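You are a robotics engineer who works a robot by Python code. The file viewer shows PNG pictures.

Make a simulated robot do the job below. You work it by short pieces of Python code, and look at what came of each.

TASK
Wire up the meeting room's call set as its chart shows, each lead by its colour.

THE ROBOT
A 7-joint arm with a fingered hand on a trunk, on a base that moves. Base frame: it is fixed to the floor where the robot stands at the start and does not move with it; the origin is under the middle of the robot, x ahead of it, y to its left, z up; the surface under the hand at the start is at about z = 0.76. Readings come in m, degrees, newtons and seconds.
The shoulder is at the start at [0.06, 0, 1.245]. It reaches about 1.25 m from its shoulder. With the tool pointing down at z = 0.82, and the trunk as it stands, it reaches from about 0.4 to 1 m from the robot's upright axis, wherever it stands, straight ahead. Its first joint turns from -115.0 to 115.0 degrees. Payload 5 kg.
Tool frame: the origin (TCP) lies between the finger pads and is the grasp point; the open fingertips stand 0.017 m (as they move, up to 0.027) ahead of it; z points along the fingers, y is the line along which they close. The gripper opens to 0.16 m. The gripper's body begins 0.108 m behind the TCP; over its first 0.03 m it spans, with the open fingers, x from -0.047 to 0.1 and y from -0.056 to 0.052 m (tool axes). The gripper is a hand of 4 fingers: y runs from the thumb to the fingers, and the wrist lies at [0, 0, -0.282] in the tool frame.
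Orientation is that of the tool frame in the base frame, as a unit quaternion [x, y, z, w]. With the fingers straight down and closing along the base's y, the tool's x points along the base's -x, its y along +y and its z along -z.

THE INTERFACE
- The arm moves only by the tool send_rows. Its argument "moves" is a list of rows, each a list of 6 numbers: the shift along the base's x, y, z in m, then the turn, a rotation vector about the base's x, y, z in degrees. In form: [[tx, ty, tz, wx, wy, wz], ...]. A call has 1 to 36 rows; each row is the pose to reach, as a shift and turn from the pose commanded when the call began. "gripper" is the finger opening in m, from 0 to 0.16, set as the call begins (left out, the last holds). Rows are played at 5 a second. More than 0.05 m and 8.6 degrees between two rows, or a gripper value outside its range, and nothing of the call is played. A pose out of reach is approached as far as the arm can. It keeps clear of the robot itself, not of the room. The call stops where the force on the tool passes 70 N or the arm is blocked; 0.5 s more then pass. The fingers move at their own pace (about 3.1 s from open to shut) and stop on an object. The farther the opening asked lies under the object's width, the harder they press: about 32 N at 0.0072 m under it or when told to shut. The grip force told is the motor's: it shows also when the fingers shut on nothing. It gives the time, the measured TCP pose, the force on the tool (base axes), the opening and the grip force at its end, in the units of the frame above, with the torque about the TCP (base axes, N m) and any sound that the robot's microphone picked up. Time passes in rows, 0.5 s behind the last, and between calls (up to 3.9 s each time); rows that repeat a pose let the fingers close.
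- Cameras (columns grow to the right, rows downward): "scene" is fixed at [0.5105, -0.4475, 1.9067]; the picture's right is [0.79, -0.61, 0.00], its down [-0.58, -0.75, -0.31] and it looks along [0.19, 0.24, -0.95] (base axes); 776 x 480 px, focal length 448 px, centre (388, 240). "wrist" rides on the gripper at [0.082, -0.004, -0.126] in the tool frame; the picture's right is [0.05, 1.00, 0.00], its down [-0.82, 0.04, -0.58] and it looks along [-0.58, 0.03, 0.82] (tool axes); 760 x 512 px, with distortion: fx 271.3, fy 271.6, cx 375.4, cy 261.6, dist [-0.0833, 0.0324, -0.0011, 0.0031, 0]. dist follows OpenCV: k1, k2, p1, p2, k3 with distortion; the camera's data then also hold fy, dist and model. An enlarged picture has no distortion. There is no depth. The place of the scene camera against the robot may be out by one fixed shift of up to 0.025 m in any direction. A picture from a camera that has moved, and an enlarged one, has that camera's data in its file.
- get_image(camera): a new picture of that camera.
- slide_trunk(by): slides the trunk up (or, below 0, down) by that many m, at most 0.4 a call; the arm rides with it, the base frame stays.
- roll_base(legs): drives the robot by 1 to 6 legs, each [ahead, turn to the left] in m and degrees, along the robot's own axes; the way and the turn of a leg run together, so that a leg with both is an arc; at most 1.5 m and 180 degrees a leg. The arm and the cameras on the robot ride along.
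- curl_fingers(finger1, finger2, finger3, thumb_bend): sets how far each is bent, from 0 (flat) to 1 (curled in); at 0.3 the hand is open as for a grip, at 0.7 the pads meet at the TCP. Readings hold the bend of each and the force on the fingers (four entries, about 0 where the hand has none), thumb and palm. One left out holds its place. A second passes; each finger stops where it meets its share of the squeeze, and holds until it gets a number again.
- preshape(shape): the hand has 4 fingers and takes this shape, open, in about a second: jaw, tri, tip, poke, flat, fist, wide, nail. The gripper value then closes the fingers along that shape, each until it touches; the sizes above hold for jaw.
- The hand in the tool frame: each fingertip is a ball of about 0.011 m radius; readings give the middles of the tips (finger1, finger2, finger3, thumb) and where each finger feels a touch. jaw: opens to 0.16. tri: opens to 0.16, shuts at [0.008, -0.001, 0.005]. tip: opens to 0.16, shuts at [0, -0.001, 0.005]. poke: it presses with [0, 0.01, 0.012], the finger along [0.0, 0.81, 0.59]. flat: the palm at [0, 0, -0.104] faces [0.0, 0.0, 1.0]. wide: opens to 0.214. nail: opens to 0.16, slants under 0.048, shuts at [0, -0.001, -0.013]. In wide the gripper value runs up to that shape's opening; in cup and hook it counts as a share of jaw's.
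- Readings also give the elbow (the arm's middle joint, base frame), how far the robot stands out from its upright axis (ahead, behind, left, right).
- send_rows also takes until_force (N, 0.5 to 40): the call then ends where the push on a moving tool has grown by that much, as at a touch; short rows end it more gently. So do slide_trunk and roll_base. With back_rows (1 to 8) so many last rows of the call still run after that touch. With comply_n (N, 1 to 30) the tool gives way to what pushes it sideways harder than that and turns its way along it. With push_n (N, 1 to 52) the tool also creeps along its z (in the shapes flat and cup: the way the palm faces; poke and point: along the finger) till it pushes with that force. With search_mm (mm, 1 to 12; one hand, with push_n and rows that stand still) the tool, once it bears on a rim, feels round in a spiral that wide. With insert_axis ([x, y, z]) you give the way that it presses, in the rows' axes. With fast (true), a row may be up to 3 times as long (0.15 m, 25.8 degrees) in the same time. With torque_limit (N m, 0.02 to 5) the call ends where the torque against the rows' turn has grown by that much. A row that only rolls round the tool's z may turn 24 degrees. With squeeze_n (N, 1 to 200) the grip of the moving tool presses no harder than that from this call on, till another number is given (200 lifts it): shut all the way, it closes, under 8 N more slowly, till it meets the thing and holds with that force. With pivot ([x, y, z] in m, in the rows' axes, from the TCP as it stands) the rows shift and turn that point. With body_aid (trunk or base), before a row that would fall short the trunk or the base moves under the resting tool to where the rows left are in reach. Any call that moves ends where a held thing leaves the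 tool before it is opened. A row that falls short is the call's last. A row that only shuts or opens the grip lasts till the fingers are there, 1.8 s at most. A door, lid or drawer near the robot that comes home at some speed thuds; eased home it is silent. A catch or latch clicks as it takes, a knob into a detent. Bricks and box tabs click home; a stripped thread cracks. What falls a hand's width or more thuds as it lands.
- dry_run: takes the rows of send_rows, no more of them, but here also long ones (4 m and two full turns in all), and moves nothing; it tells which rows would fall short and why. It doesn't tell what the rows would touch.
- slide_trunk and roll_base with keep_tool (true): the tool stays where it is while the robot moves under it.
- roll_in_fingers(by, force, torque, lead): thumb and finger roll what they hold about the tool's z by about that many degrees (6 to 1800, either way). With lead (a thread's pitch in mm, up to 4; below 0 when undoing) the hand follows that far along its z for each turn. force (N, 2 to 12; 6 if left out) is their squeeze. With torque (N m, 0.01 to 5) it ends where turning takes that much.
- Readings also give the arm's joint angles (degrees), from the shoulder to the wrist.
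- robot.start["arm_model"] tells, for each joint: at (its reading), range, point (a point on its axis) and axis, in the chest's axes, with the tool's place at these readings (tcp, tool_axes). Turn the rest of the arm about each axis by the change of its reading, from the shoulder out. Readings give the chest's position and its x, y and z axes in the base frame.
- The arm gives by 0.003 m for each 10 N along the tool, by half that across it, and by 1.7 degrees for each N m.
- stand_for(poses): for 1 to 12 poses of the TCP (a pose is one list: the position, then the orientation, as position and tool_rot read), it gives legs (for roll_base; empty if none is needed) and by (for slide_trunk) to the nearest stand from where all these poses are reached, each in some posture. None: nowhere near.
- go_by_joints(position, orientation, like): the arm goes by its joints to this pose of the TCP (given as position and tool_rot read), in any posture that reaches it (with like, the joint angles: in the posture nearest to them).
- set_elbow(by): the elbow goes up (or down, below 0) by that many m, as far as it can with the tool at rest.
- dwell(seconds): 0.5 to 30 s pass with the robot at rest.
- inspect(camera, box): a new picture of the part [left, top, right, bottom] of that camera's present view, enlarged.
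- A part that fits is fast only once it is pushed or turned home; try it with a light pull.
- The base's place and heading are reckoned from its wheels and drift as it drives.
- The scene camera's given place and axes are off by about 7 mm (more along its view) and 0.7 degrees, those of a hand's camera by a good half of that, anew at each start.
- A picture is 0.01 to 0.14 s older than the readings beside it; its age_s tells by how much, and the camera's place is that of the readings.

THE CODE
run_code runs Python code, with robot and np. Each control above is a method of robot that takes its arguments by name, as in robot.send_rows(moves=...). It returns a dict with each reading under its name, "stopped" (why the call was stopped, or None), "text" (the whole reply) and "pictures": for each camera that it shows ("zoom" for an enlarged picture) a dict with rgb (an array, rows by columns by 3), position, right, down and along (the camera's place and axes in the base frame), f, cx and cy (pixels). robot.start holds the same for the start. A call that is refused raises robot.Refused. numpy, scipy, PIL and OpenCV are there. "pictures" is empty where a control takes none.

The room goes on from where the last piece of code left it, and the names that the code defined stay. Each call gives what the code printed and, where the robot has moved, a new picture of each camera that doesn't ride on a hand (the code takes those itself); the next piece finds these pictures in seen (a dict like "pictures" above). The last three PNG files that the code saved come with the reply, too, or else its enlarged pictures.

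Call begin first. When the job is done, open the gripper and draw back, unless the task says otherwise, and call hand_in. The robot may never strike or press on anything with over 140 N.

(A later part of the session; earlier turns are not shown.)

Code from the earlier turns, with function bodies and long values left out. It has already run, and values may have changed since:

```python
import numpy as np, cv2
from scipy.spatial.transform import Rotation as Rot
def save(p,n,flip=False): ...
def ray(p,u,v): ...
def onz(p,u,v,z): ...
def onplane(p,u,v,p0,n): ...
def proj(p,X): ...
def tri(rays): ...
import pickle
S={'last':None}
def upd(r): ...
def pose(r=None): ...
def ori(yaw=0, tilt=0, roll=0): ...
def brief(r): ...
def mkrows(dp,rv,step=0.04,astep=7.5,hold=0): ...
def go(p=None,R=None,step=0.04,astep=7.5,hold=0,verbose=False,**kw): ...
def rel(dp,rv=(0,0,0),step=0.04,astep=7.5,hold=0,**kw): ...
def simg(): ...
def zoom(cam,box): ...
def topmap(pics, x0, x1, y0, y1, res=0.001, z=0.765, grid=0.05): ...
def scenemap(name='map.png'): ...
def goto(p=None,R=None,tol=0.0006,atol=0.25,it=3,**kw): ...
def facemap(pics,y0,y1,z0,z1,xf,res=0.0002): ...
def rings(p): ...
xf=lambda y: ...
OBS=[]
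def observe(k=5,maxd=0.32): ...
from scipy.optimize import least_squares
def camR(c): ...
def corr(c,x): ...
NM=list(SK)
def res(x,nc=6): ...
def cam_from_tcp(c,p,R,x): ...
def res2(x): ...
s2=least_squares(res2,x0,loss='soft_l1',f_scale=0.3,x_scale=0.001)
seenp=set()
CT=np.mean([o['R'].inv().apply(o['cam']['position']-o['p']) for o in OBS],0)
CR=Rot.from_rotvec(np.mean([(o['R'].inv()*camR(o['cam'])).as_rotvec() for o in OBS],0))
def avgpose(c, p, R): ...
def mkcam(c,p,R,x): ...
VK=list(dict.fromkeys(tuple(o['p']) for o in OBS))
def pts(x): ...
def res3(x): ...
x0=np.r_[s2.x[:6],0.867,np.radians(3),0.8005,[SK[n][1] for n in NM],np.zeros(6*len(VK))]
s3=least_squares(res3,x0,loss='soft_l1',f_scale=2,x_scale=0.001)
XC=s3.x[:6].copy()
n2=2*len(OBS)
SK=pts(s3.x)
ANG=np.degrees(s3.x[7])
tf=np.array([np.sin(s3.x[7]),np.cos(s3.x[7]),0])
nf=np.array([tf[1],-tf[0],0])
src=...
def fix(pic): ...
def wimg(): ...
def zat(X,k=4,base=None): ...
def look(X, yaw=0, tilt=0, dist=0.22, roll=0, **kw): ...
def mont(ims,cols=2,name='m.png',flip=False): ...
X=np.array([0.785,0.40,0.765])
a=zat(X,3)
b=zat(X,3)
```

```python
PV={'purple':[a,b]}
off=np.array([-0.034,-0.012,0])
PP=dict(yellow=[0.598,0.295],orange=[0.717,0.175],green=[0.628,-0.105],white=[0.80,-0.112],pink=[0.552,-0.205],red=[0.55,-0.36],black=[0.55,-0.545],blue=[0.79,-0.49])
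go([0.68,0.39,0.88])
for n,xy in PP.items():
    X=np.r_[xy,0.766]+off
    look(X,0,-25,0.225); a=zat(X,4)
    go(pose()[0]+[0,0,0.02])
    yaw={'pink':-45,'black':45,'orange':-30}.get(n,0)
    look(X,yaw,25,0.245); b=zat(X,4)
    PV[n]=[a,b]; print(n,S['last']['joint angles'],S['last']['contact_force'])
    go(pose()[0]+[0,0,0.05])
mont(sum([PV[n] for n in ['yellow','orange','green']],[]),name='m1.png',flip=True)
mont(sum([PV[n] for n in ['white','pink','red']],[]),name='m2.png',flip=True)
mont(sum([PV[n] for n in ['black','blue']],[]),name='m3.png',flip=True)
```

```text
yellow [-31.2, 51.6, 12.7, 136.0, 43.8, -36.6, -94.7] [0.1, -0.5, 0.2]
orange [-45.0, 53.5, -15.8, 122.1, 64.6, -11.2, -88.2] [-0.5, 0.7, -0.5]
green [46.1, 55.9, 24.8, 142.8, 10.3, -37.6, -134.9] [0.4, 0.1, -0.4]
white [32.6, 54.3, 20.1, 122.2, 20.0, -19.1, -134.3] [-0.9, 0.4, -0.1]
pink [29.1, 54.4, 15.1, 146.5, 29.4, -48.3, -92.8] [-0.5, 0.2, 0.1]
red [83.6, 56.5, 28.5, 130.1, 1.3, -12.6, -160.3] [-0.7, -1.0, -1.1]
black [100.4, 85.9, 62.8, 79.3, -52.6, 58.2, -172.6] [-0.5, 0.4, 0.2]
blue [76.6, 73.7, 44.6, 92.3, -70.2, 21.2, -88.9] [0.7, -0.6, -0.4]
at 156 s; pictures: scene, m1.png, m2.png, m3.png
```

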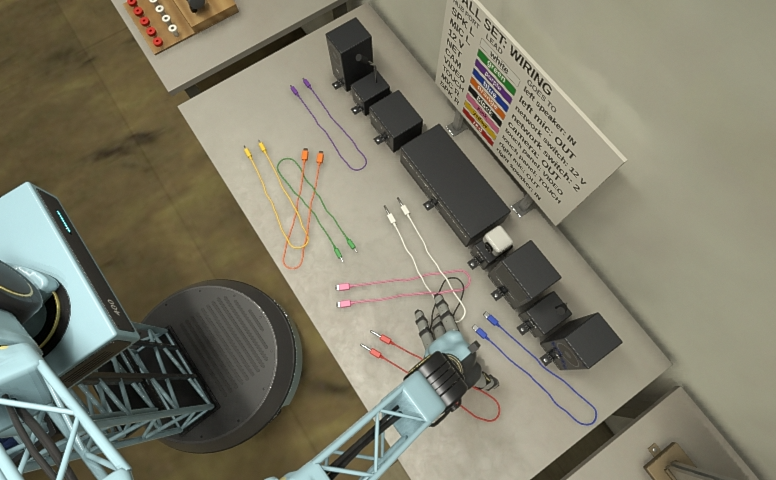

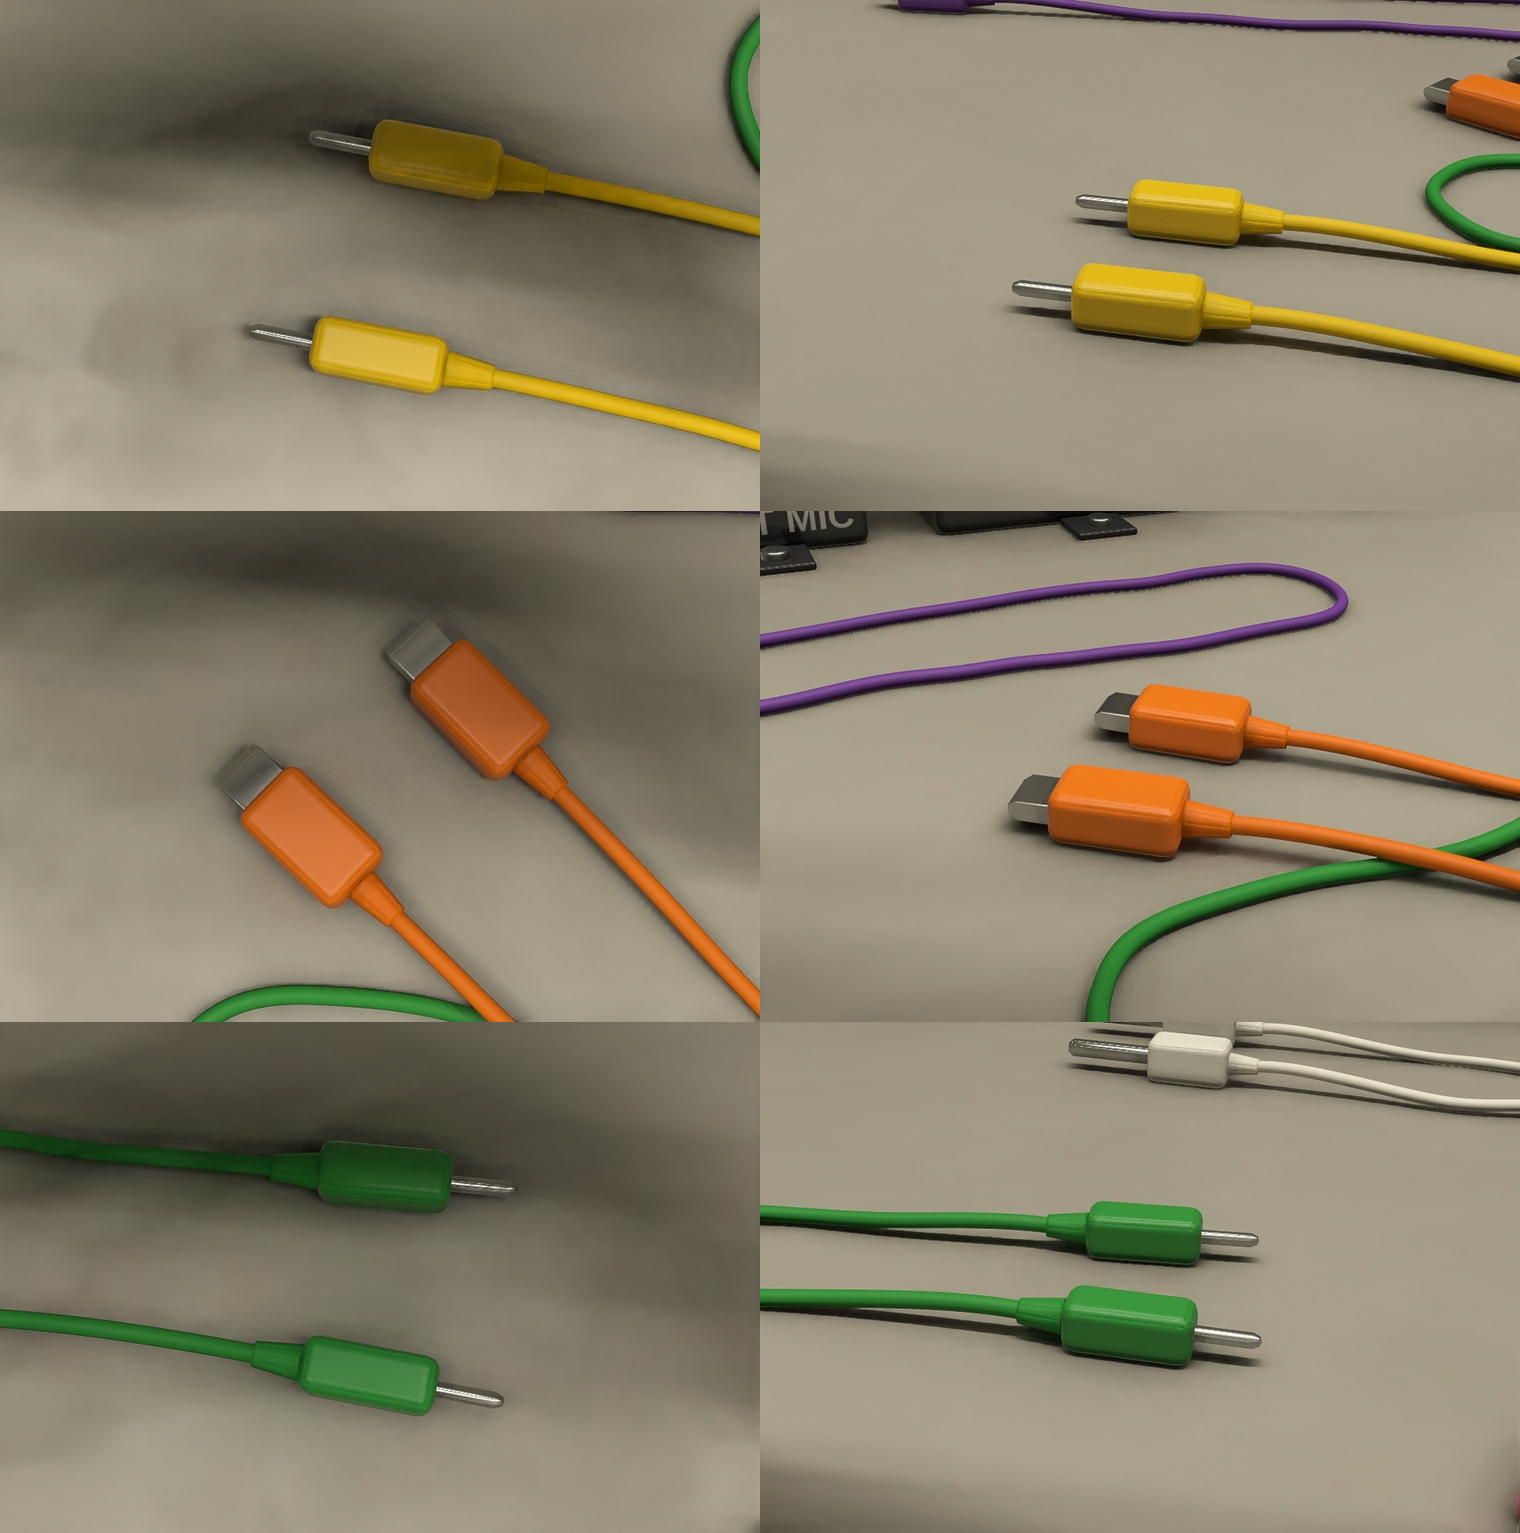

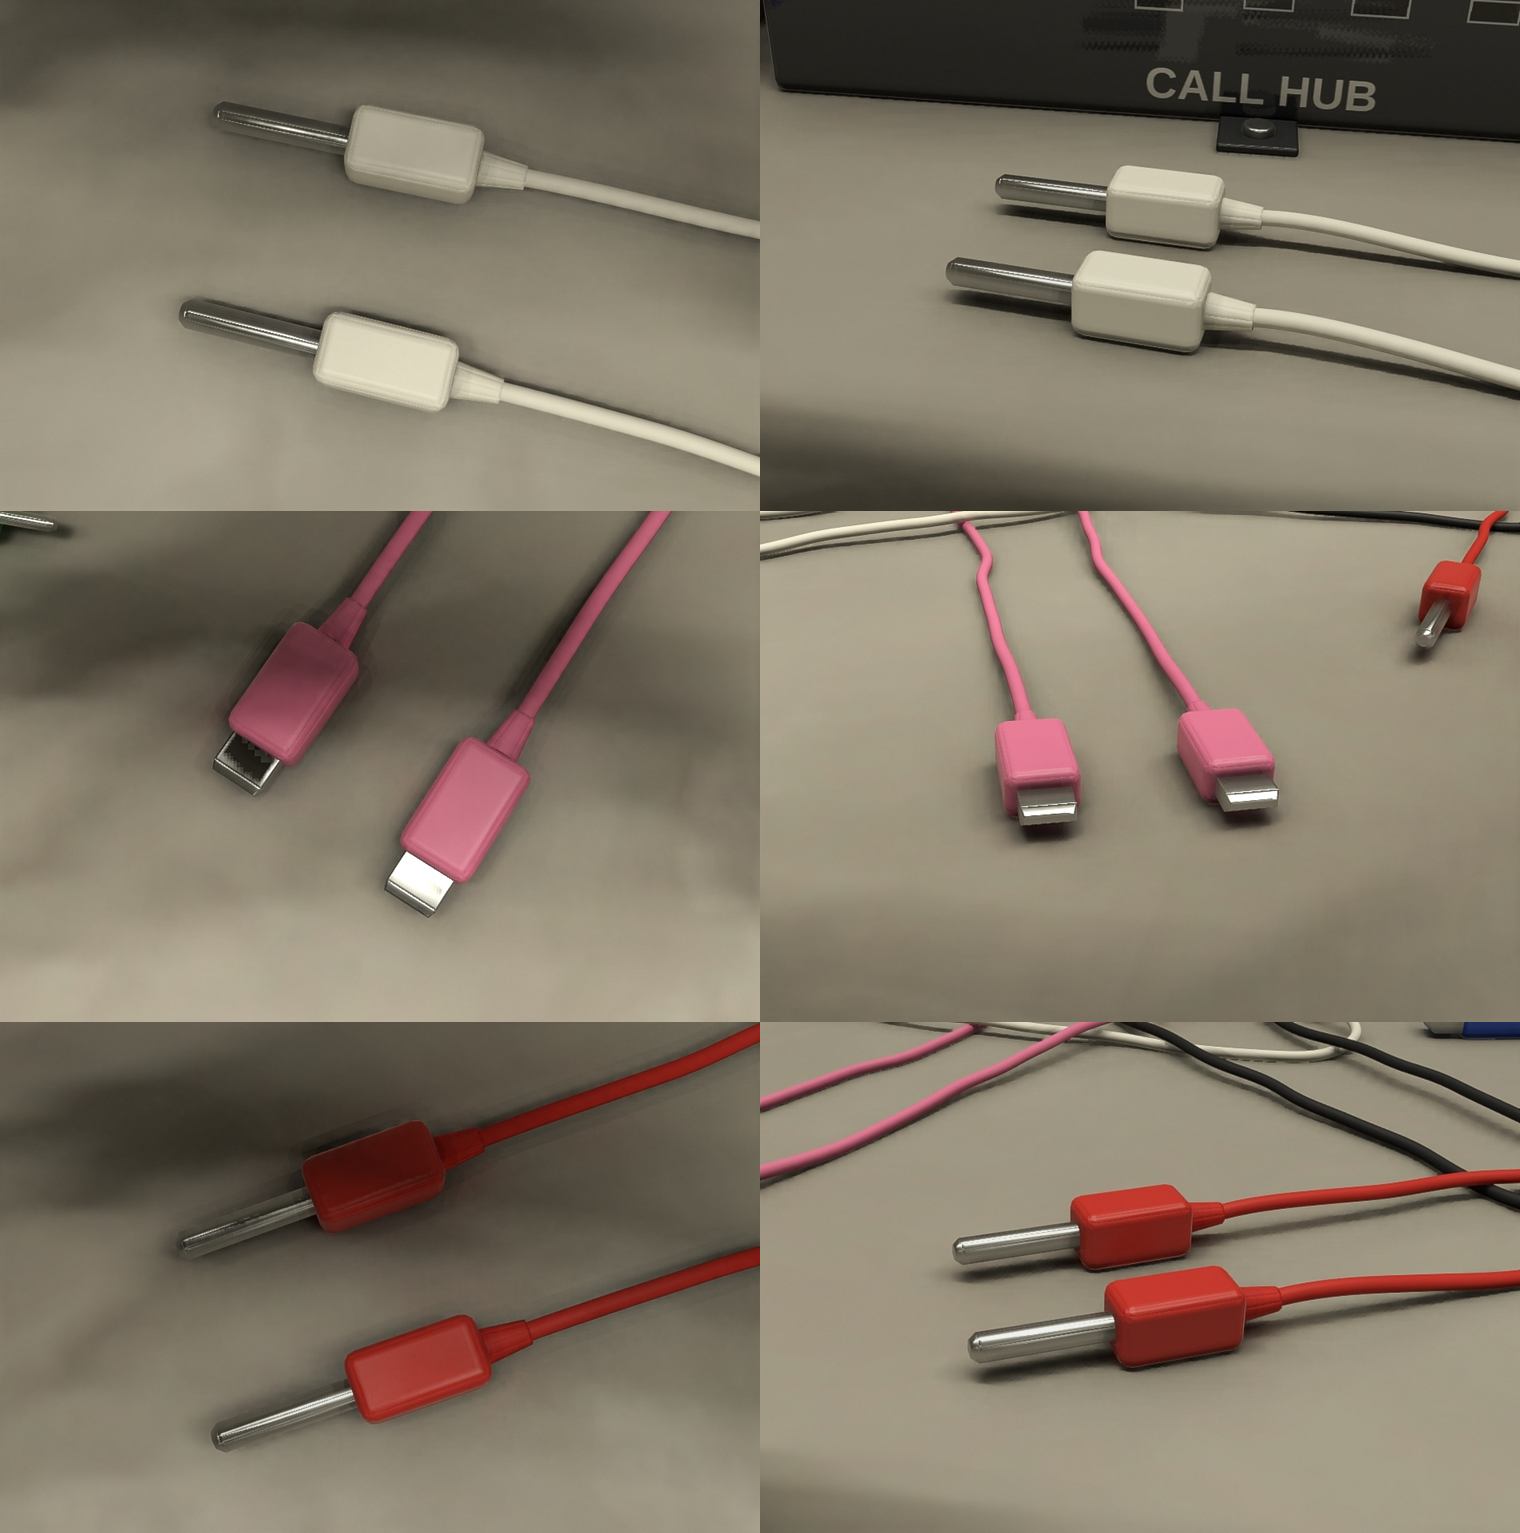

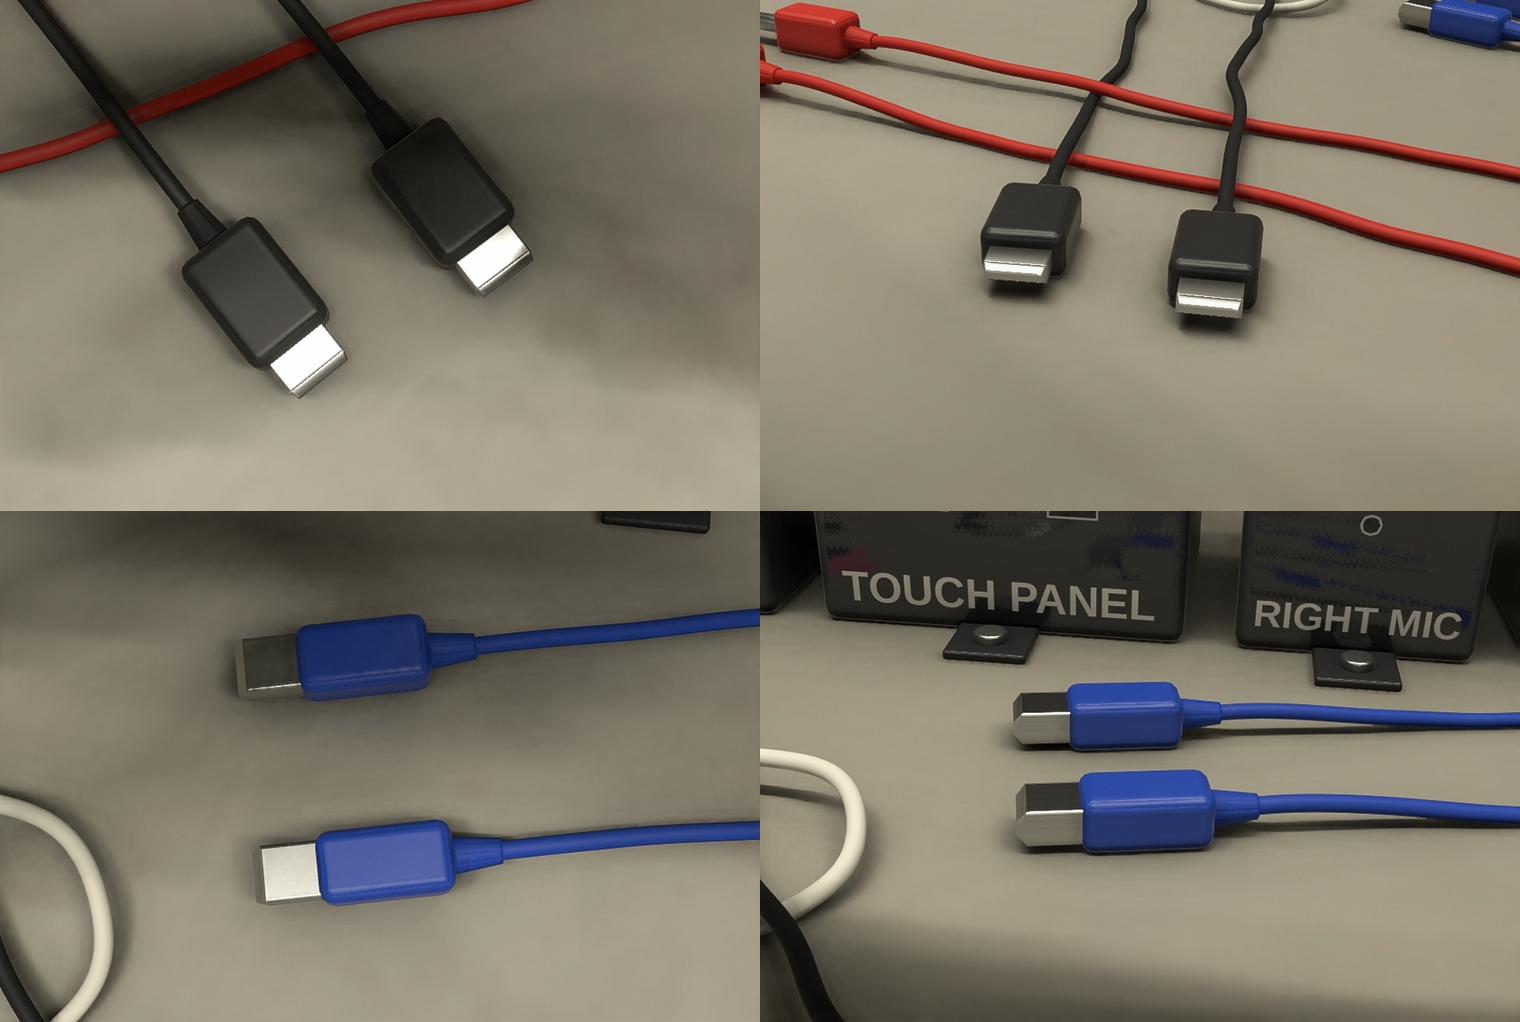

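```python
src='''
from scipy.spatial import ConvexHull
from scipy.ndimage import map_coordinates
from scipy.optimize import least_squares
def _sph():
    out=[]
    for a in np.linspace(0,np.pi/2,5):
        for b in np.linspace(0,np.pi/2,5): out.append([np.cos(a)*np.cos(b),np.cos(a)*np.sin(b),np.sin(a)])
    return np.array(out)
_S=_sph(); _SG=np.array([[a,b,c] for a in(-1,1) for b in(-1,1) for c in(-1,1)])
_C=np.array([[0,np.cos(a),np.sin(a)] for a in np.linspace(0,2*np.pi,24,endpoint=False)])
def parts(D):
    # plug frame: x toward the tip, origin at the body's middle (m)
    h=np.array([D['L'],D['W'],D['H']])/2-D['r']
    body=np.concatenate([s*(h+D['r']*_S) for s in _SG])
    x0=-D['L']/2; x1=D['L']/2; c=D.get('c',0.0015)
    rel=np.r_[_C*D['r0']+[x0,0,0],_C*D['r1']+[x0-D['rl'],0,0]]
    if D['round']:
        m=np.r_[_C*D['mw']/2+[x1,0,0],_C*D['mw']/2+[x1+D['ml']-c,0,0],_C*(D['mw']/2-0.0011)+[x1+D['ml'],0,0]]
    else:
        Q=np.array([[0,1,1],[0,1,-1],[0,-1,1],[0,-1,-1.]])*[0,D['mw']/2,D['mh']/2]
        m=np.r_[Q+[x1,0,0],Q+[x1+D['ml']-c,0,0],Q-np.sign(Q)*0.0011+[x1+D['ml'],0,0]]
    return dict(body=body,rel=rel,metal=m)
def hull2(uv):
    h=ConvexHull(uv); return uv[h.vertices],h.equations
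def sd(eq,pts): return (pts@eq[:,:2].T+eq[:,2]).max(1)
def hulls(pic,D,p,R):
    return {k:hull2(proj(pic,p+R.apply(v))) for k,v in parts(D).items()}
def lab(pic):
    if 'lab' not in pic:
        L=cv2.cvtColor(pic['rgb'],cv2.COLOR_RGB2LAB).astype(np.float32)
        L[...,0]=45*np.log(L[...,0]+25)
        pic['lab']=cv2.GaussianBlur(L,(0,0),0.9)
    return pic['lab']
def edges(pic,H,rng,use=('body','rel','metal'),ds=4,thr=1.2,mask=None):
    L=lab(pic); out={}; hh,ww=L.shape[:2]
    for k in use:
        V,eq=H[k]; V2=np.r_[V,V[:1]]; seg=np.diff(V2,axis=0); ln=np.linalg.norm(seg,axis=1); cs=np.r_[0,np.cumsum(ln)]
        s=np.arange(0,cs[-1],ds); i=np.clip(np.searchsorted(cs,s,'right')-1,0,len(ln)-1)
        P=V2[i]+seg[i]*((s-cs[i])/ln[i])[:,None]; N=np.stack([seg[i,1],-seg[i,0]],1)/ln[i,None]
        ok=(P[:,0]>rng+2)&(P[:,0]<ww-rng-3)&(P[:,1]>rng+2)&(P[:,1]<hh-rng-3)
        for j in H:
            if j!=k: ok&=sd(H[j][1],P)>3
        if mask is not None: ok&=mask(P,k)
        P=P[ok];N=N[ok]
        if len(P)==0: out[k]=np.zeros((0,2)); continue
        t=np.arange(-rng,rng+.01,0.5); Q=P[:,None]+N[:,None]*t[None,:,None]
        v=np.stack([map_coordinates(L[...,c],[Q[...,1],Q[...,0]],order=1) for c in range(3)],-1)
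        g=np.gradient(v,axis=1)*2*np.array(pic.get('wt',[1,1.3,1.3])); g=np.linalg.norm(g,axis=-1)
        j=np.argmax(g*(1-0.45*np.abs(t)/rng),1); n=np.arange(len(P))
        ok=(g[n,j]>thr)&(j>0)&(j<len(t)-1)
        out[k]=Q[n,j][ok]
    return out
def overlay(pic,Hs,E=None,crop=None):
    im=np.ascontiguousarray(pic['rgb']).copy()
    for H in Hs:
        for k,(V,eq) in H.items(): cv2.polylines(im,[(V*16).astype(np.int32)],True,(0,255,255),1,cv2.LINE_AA,4)
    for e in (E or []):
        for P in e.values():
            for q in P: cv2.circle(im,(int(round(q[0])),int(round(q[1]))),1,(255,0,255),-1)
    return im
'''
open('h7.py','w').write(src); exec(src)
# body front and rear middles as seen in the (flipped) top views
CL=dict(purple=[((433,183),(525,188)),((421,322),(516,328))],yellow=[((372,149),(500,169)),((312,345),(445,368))],orange=[((437,662-511),(525,752-511)),((267,790-511),(362,880-511))],
green=[((452,1185-1022),(320,1171-1022)),((437,1389-1022),(302,1361-1022))],white=[((348,141),(480,168)),((317,346),(455,378))],
pink=[((260,745-511),(333,640-511)),((434,862-511),(502,752-511))],red=[((310,1198-1022),(440,1155-1022)),((354,1388-1022),(487,1347-1022))],
black=[((292,342),(218,240)),((480,242),(410,142))],blue=[((299,664-511),(429,650-511)),((319,867-511),(454,856-511))])
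base=dict(L=0.027,r=0.0025,r0=0.0037,r1=0.0025,rl=0.010)
DM=dict(purple=dict(W=.012,H=.012,round=1,mw=.0055,ml=.009),yellow=dict(W=.012,H=.012,round=1,mw=.0035,ml=.013),green=dict(W=.012,H=.012,round=1,mw=.0035,ml=.013),
white=dict(W=.015,H=.015,round=1,mw=.0063,ml=.028),red=dict(W=.015,H=.015,round=1,mw=.0063,ml=.028),orange=dict(W=.017,H=.012,round=0,mw=.012,mh=.0045,ml=.011),pink=dict(W=.017,H=.012,round=0,mw=.012,mh=.0045,ml=.011),
black=dict(W=.019,H=.012,round=0,mw=.014,mh=.0045,ml=.010),blue=dict(W=.015,H=.012,round=0,mw=.0117,mh=.008,ml=.013))
for n in DM: DM[n]={**base,**DM[n]}
PL={}; ims=[]
for n in DM:
    D=DM[n]; keys=['L','W','H','ml','mw','rl','r0','r1','r']+([] if D['round'] else ['mh'])
    x=[]
    for f,b in CL[n]:
        F=onz(PV[n][0],759-f[0],511-f[1],0.769);B=onz(PV[n][0],759-b[0],511-b[1],0.769)
        x+=[*(F+B)[:2]/2,np.arctan2(*(F-B)[1::-1])*0.02]
    x=np.r_[x,0.761+D['H']/2,0,0,[D[k] for k in keys]]; xi=x.copy()
    def unp(x):
        d={**D,**dict(zip(keys,x[9:]))}
        return d,[(np.r_[x[3*i:3*i+2],x[6]],Rot.from_euler('z',x[3*i+2]/0.02)) for i in range(2)],[np.zeros(3),np.r_[x[7:9],0]]
    for rng in (12,9,6,4,3):
        d,ps,sh=unp(x); E=[[edges(pic,hulls(pic,d,p+s,R),rng) for p,R in ps] for pic,s in zip(PV[n],sh)]
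        def f(x):
            d,ps,sh=unp(x); o=[]
            for pic,s,e in zip(PV[n],sh,E):
                for (p,R),ee in zip(ps,e):
                    H=hulls(pic,d,p+s,R); o+=[sd(H[k][1],ee[k]) for k in ee]
            return np.concatenate(o+[x[7:9]/0.0003,(x[9:]-xi[9:])/0.001])
        x=least_squares(f,x,loss='cauchy',f_scale=max(0.7,rng/4),x_scale=0.001,diff_step=None,max_nfev=15).x
    d,ps,sh=unp(x); DM[n]=d; PL[n]=ps
    print(n,{k:round(d[k]*1000,1) for k in keys},'table',round(x[6]-d['H']/2,4),[(p[:2],round(R.as_euler('zyx',degrees=True)[0],1)) for p,R in ps])
    ims.append(overlay(PV[n][1],[hulls(PV[n][1],d,p+sh[1],R) for p,R in ps])[100:400,130:630])
mont(ims,3,flip=True)
```

```text
purple {'L': np.float64(27.6), 'W': np.float64(11.6), 'H': np.float64(13.1), 'ml': np.float64(9.1), 'mw': np.float64(2.0), 'rl': np.float64(10.4), 'r0': np.float64(4.1), 'r1': np.float64(2.7), 'r': np.float64(2.8)} table 0.7592 [(array([0.8089, 0.3701]), np.float64(88.0)), (array([0.7646, 0.3722]), np.float64(88.0))]
yellow {'L': np.float64(27.8), 'W': np.float64(11.6), 'H': np.float64(12.6), 'ml': np.float64(14.0), 'mw': np.float64(3.3), 'rl': np.float64(10.1), 'r0': np.float64(4.0), 'r1': np.float64(2.7), 'r': np.float64(3.0)} table 0.7598 [(array([0.5858, 0.2719]), np.float64(82.1)), (array([0.5431, 0.2817]), np.float64(82.3))]
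green {'L': np.float64(27.6), 'W': np.float64(11.4), 'H': np.float64(13.1), 'ml': np.float64(14.2), 'mw': np.float64(1.1), 'rl': np.float64(10.3), 'r0': np.float64(3.9), 'r1': np.float64(2.8), 'r': np.float64(2.5)} table 0.759 [(array([ 0.6159, -0.1173]), np.float64(-93.2)), (array([ 0.5735, -0.1161]), np.float64(-97.9))]
white {'L': np.float64(27.7), 'W': np.float64(14.5), 'H': np.float64(16.0), 'ml': np.float64(29.6), 'mw': np.float64(6.8), 'rl': np.float64(10.0), 'r0': np.float64(3.9), 'r1': np.float64(2.6), 'r': np.float64(2.9)} table 0.7599 [(array([ 0.7878, -0.1307]), np.float64(81.1)), (array([ 0.7437, -0.127 ]), np.float64(78.6))]
red {'L': np.float64(27.3), 'W': np.float64(14.4), 'H': np.float64(15.7), 'ml': np.float64(28.9), 'mw': np.float64(5.2), 'rl': np.float64(10.2), 'r0': np.float64(3.9), 'r1': np.float64(2.7), 'r': np.float64(2.8)} table 0.7625 [(array([ 0.5362, -0.3702]), np.float64(114.3)), (array([ 0.4967, -0.3813]), np.float64(112.0))]
orange {'L': np.float64(28.2), 'W': np.float64(16.9), 'H': np.float64(13.1), 'ml': np.float64(9.7), 'mw': np.float64(12.0), 'rl': np.float64(10.1), 'r0': np.float64(3.9), 'r1': np.float64(2.7), 'r': np.float64(3.2), 'mh': np.float64(4.5)} table 0.7573 [(array([0.6965, 0.1418]), np.float64(46.6)), (array([0.6672, 0.1759]), np.float64(49.9))]
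pink {'L': np.float64(27.6), 'W': np.float64(16.9), 'H': np.float64(11.7), 'ml': np.float64(9.1), 'mw': np.float64(11.4), 'rl': np.float64(10.0), 'r0': np.float64(3.9), 'r1': np.float64(2.7), 'r': np.float64(2.9), 'mh': np.float64(4.1)} table 0.7616 [(array([ 0.5325, -0.1983]), np.float64(149.3)), (array([ 0.5091, -0.2354]), np.float64(150.2))]
black {'L': np.float64(27.6), 'W': np.float64(19.5), 'H': np.float64(11.6), 'ml': np.float64(9.0), 'mw': np.float64(13.2), 'rl': np.float64(10.2), 'r0': np.float64(3.8), 'r1': np.float64(2.7), 'r': np.float64(2.8), 'mh': np.float64(4.3)} table 0.7612 [(array([ 0.5062, -0.5318]), np.float64(-138.1)), (array([ 0.5294, -0.5697]), np.float64(-140.1))]
blue {'L': np.float64(27.4), 'W': np.float64(14.3), 'H': np.float64(13.7), 'ml': np.float64(11.3), 'mw': np.float64(10.0), 'rl': np.float64(10.0), 'r0': np.float64(3.9), 'r1': np.float64(2.7), 'r': np.float64(2.8), 'mh': np.float64(8.7)} table 0.7625 [(array([ 0.7783, -0.4975]), np.float64(99.3)), (array([ 0.7354, -0.5047]), np.float64(99.2))]
at 156 s; pictures: m.png
```

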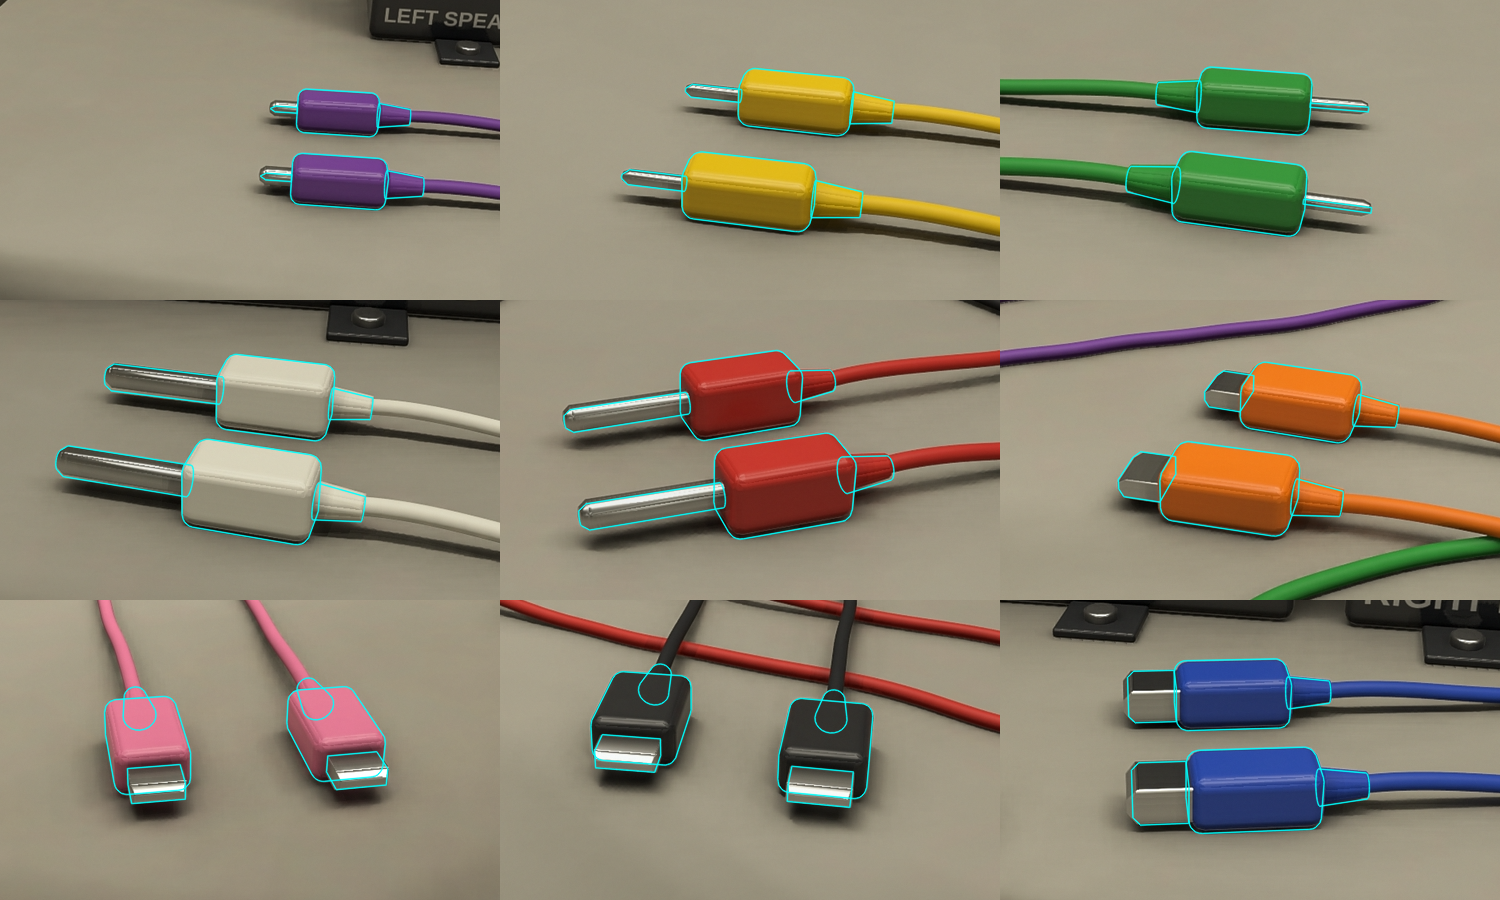

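```python
for n,d in dict(purple=dict(W=.0117,H=.0117,mw=.0055,ml=.0092),yellow=dict(W=.0117,H=.0117,mw=.0035,ml=.014),green=dict(W=.0117,H=.0117,mw=.0035,ml=.014),white=dict(W=.0146,H=.0146,mw=.00635,ml=.0295),red=dict(W=.0146,H=.0146,mw=.00635,ml=.0295),orange=dict(W=.017,H=.0117,mw=.012,mh=.0045,ml=.0095),pink=dict(W=.017,H=.0117,mw=.012,mh=.0045,ml=.0095),black=dict(W=.0197,H=.0117,mw=.014,mh=.0045,ml=.0092),blue=dict(W=.0145,H=.0127,mw=.0117,mh=.008,ml=.0125)).items():
    DM[n].update(L=.0277,r=.0028,r0=.0039,r1=.0027,rl=.0101); DM[n].update(d)
P=np.array([0.72,-0.33,1.22]); cpos=np.array([0.5105,-0.4475,1.9067])+off
tx=P-cpos; tx/=np.linalg.norm(tx); tz=np.array([0.9,-0.43,0]); tz-=tx*(tz@tx); tz/=np.linalg.norm(tz)
Rv=Rot.from_matrix(np.stack([tx,np.cross(tz,tx),tz],1))
go([0.66,-0.40,1.05]); r=go(P,Rv,hold=2); brief(r); print(r['joint angles'])
def handview():
    s=simg(); p,R=pose(); u,v=proj(s,p-off+R.apply([0,0.02,-0.04]))
    z=zoom('scene',[u-100,v-65,u+100,v+65]); z['position']=z['position']+off
    ys=np.arange(0.14,-0.09,-0.0003); zs=np.arange(-0.12,0.03,0.0003)
    Z,Y=np.meshgrid(zs,ys,indexing='ij'); Q=p+R.apply(np.stack([0*Z,Y,Z],-1).reshape(-1,3))
    uv=proj(z,Q).reshape(Z.shape+(2,)).astype(np.float32); im=cv2.remap(z['rgb'],uv[...,0],uv[...,1],cv2.INTER_LINEAR)
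    im=np.clip(255*(im/255.)**0.6,0,255).astype(np.uint8)
    for t in S['last']['fingertips']: cv2.circle(im,(int((0.14-t[1])/0.0003),int((t[2]+0.12)/0.0003)),int(0.011/0.0003),(0,255,255),1)
    return im
ims=[]
r=rel([0,0,0],gripper=0.017,hold=3); ims.append(handview()); wa=zat(pose()[0],3)
upd(robot.preshape(shape='nail')); r=rel([0,0,0],gripper=0.017,hold=3); ims.append(handview()); wb=zat(pose()[0]+Rv.apply([0,0,-0.012]),3)
mont(ims+[wa['rgb'][::-1,::-1],wb['rgb'][::-1,::-1]])
```

```text
t 161.4 p [ 0.7196 -0.3309  1.2196] z [ 0.85  -0.482  0.212] F [-0.1, 0.0, 0.1] w 0.1597 g 0.0 stop None
[41.0, 42.8, 18.0, 131.4, -0.7, -95.2, -84.1]
at 170 s; pictures: scene, m.png
```

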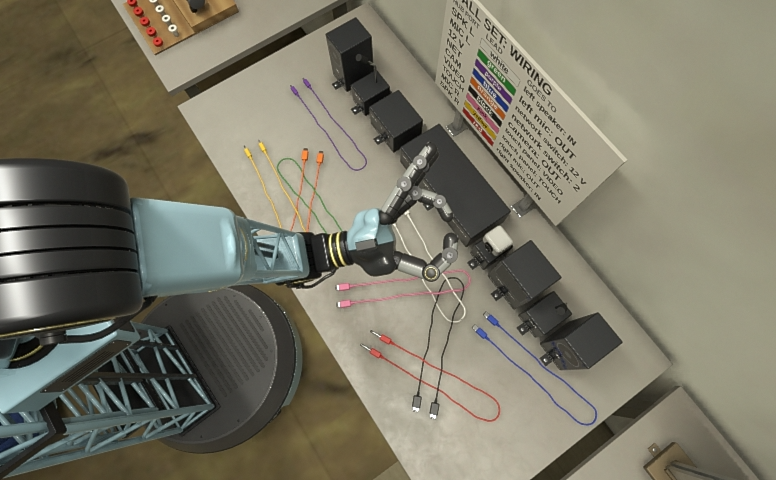

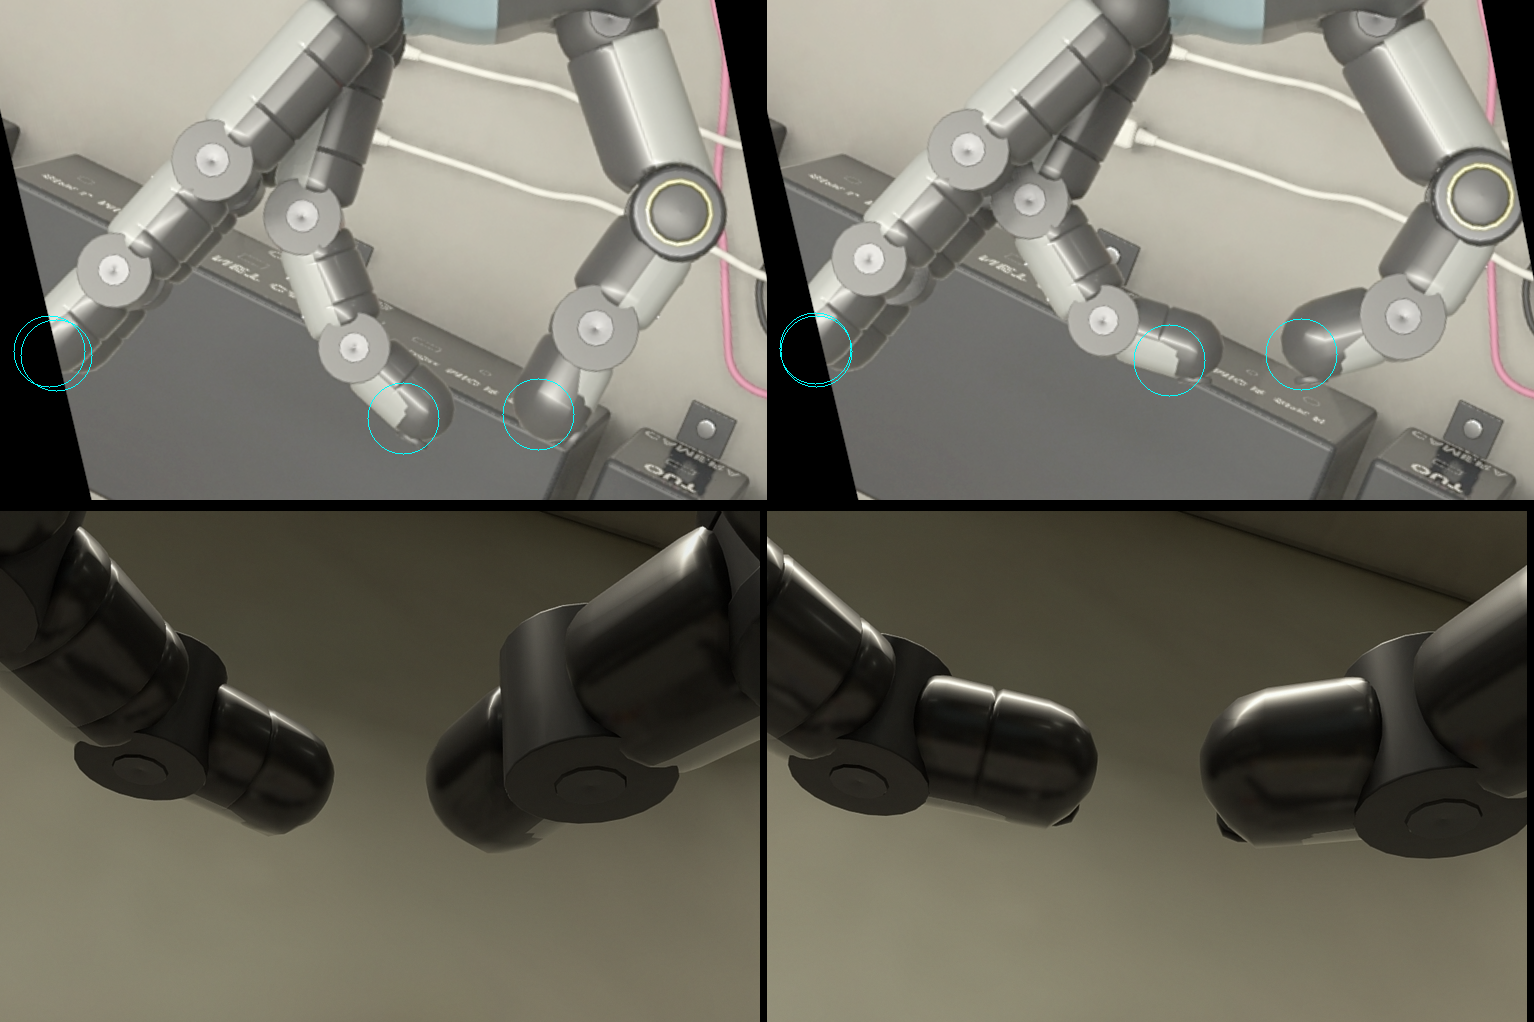

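```python
src='''
ZT=0.7608
def fitflat(pic,n,p,R,rngs=(12,8,5,3),use=('body','rel','metal')):
    D=DM[n]; z=ZT+D['H']/2; x=np.array([p[0],p[1],np.radians(yawof(R))*0.02])
    un=lambda x:(np.array([x[0],x[1],z]),Rot.from_euler('z',x[2]/0.02))
    for rng in rngs:
        E=edges(pic,hulls(pic,D,*un(x)),rng,use)
        def f(x):
            H=hulls(pic,D,*un(x)); return np.concatenate([sd(H[k][1],E[k]) for k in E])
        x=least_squares(f,x,loss='cauchy',f_scale=max(0.7,rng/4),x_scale=0.001,max_nfev=15).x
    return un(x)
def yawof(R):
    a=R.apply([1,0,0]); return np.degrees(np.arctan2(a[1],a[0]))
def ypr(R): return R.as_euler('ZYX',degrees=True).round(1)
def plan_ok(p,R):
    p0,Ra=pose(); rv=(R*Ra.inv()).as_rotvec(degrees=True)
    return robot.dry_run(moves=[list(map(float,np.r_[np.array(p)-p0,rv]))])['text']
def tipsw(r=None):
    r=r or S['last']; p,R=pose(r); return p+R.apply(np.array(r['fingertips']))
def grasp_pose(n,p,R,gx=-0.006,dyaw=0,tilt=35,gy=0,up=0):
    Rh=ori(yawof(R)+dyaw,tilt)
    c=p+R.apply([gx,gy,0]); t=c-Rh.apply([0,0,0.005]); t[2]=ZT+0.013+0.004*np.cos(np.radians(tilt))+up
    return t,Rh
def fr(X): # face frame: depth (+ into the face), lateral, height over the sockets
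    X=np.array(X)-SK['h5']; return np.stack([X@nf,X@tf,X[...,2]],-1)
'''
open('h8.py','w').write(src); exec(src)
upd(robot.preshape(shape='tip'))
go([0.70,-0.2,1.05],ori(0,30)); go([0.72,0.25,0.95],ori(45,30),gripper=0.02)
n='purple'; p,R=PL[n][1]
t,Rh=grasp_pose(n,p,R)
print(plan_ok(t,Rh))
r=goto(t+[0,0,0.035],Rh); brief(r); print(r['joint angles'],r['fingertips'])
z=zat(p,4); p,R=fitflat(z,n,p,R); print(p,ypr(R),PL[n][1][0])
mont([overlay(z,[hulls(z,DM[n],p,R)]),wimg()],flip=True)
```

```text
every row is in reach
fingertips at the last pose, as now bent (base frame): [[0.642, 0.335, 0.771], [0.751, 0.366, 0.774], [0.643, 0.384, 0.806], [0.791, 0.364, 0.775]]
t 181.3 p [0.7651 0.3635 0.8117] z [ 0.024  0.569 -0.822] F [0.5, 0.0, 0.0] w 0.0206 g 0.1 stop None
[17.7, 82.8, 54.2, 86.7, -47.1, 26.3, -139.7] [[0.0306, 0.1254, -0.015], [0.0002, 0.0196, 0.0059], [-0.0296, 0.1222, -0.0115], [0.0003, -0.023, 0.0038]]
[0.7632 0.3711 0.7667] [87.7  0.   0. ] [0.7646 0.3722 0.7657]
at 181 s; pictures: scene, m.png
```

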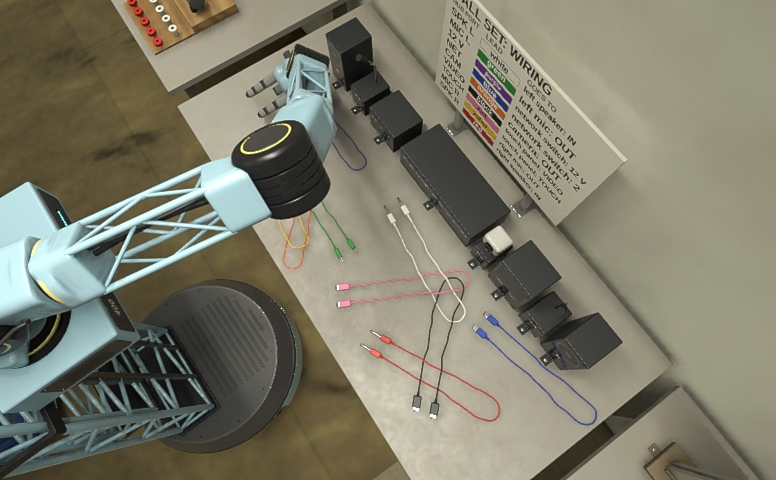

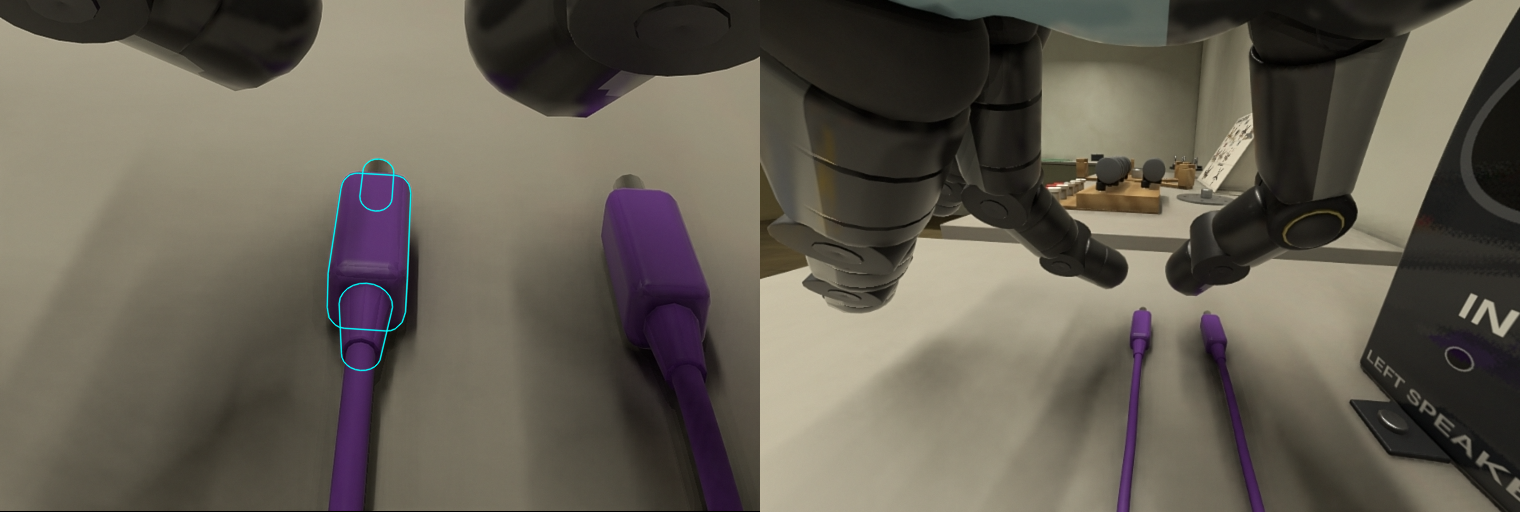

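```python
t,Rh=grasp_pose(n,p,R,gx=-0.007,tilt=33)
r=goto(t+[0,0,0.008],Rh,it=1); brief(r)
r=rel([0,0,-0.012],step=0.001,until_force=2.5); brief(r); print(r['text']); print(t,tipsw())
```

```text
t 182.8 p [0.7621 0.3622 0.7844] z [ 0.025  0.541 -0.841] F [-0.3, 0.5, 0.0] w 0.0206 g 0.0 stop None
t 184.8 p [0.7645 0.361  0.7804] z [ 0.027  0.542 -0.84 ] F [0.0, -0.7, 0.9] w 0.0203 g 0.1 stop stopped in row 7: the force on the tool changed by as much as was asked; the commanded pose now lies on the row's line, as far along as the tool got
time: 184.8
position: [0.7645, 0.361, 0.7804]
tool_rot: [-0.664, 0.692, 0.194, 0.206]
contact_force: [0.0, -0.7, 0.9]
moment: [0.01, -0.03, -0.01]
gripper_width: 0.0203
grasp_force: 0.1
shape: tip
bend: [0.01, 0.65, 0.03, 0.65]
finger forces: [0.1, 0.0, 0.1, 0.0, 1.2, 0.0]
fingertips: [[0.0306, 0.1254, -0.015], [0.0002, 0.0196, 0.0059], [-0.0296, 0.1222, -0.0115], [0.0003, -0.023, 0.0038]]
touch: [-, -, -, [0.0085, -0.0259, 0.0195]]
joint angles: [16.0, 84.2, 52.0, 84.8, -48.0, 25.7, -139.4]
elbow: [0.5492, -0.1057, 1.2862]
joints allow a turn about the tool's z of: [360.0, -40.0]
trunk travel left (down, up): [-0.618, 0.372]
robot x, y, heading: [0.001, 0.0014, 0.1]
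stands out: [0.841, 0.31, 0.402, 0.35]
chest position: [-0.0011, 0.0002, 1.2637]
chest axes: [[1.0, 0.0, -0.0001], [0.0, 1.0, -0.0001], [0.0001, 0.0001, 1.0]]
stopped in row 7: the force on the tool changed by as much as was asked; the commanded pose now lies on the row's line, as far along as the tool got
[0.7628 0.3614 0.7772] [[0.6378 0.3326 0.7758]
 [0.7451 0.3649 0.7752]
 [0.6431 0.3848 0.8055]
 [0.7876 0.3618 0.7772]]
at 185 s; pictures: scene
```

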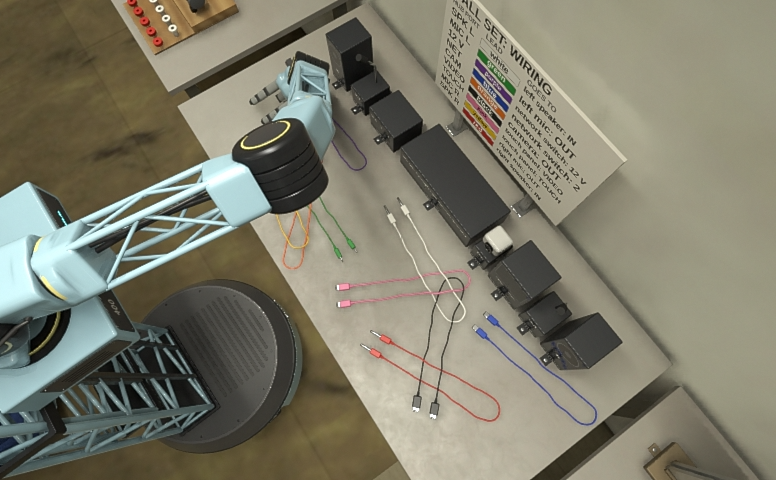

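```python
z0=zat(p,4)
r=rel([0,0,0],gripper=0.0,squeeze_n=6,hold=6); brief(r); print(r['touch'] if 'touch' in r else None,r['finger forces'],r['fingertips'])
z1=zat(p,4)
mont([z0,z1],flip=True); print(r.keys())
```

```text
t 187.3 p [0.7615 0.3615 0.7801] z [ 0.011  0.541 -0.841] F [-2.7, -0.4, 3.5] w 0.0084 g 6.5 stop None
[[0.0352, 0.1114, 0.0032], [0.0022, 0.0063, 0.0076], None, [0.0032, -0.006, 0.0083]] [4.1, 4.1, 0.0, 0.1, 4.0, 0.0] [[0.03, 0.1112, -0.0036], [-0.0004, 0.0144, 0.006], [-0.0304, 0.0975, 0.0033], [0.0012, -0.0141, 0.0043]]
dict_keys(['stopped', 'text', 'time', 'position', 'tool_rot', 'contact_force', 'mean force', 'moment', 'gripper_width', 'grasp_force', 'shape', 'bend', 'finger forces', 'fingertips', 'touch', 'joint angles', 'elbow', "joints allow a turn about the tool's z of", 'trunk travel left (down, up)', 'robot x, y, heading', 'stands out', 'chest position', 'chest axes', 'pictures'])
at 187 s; pictures: scene, m.png
```

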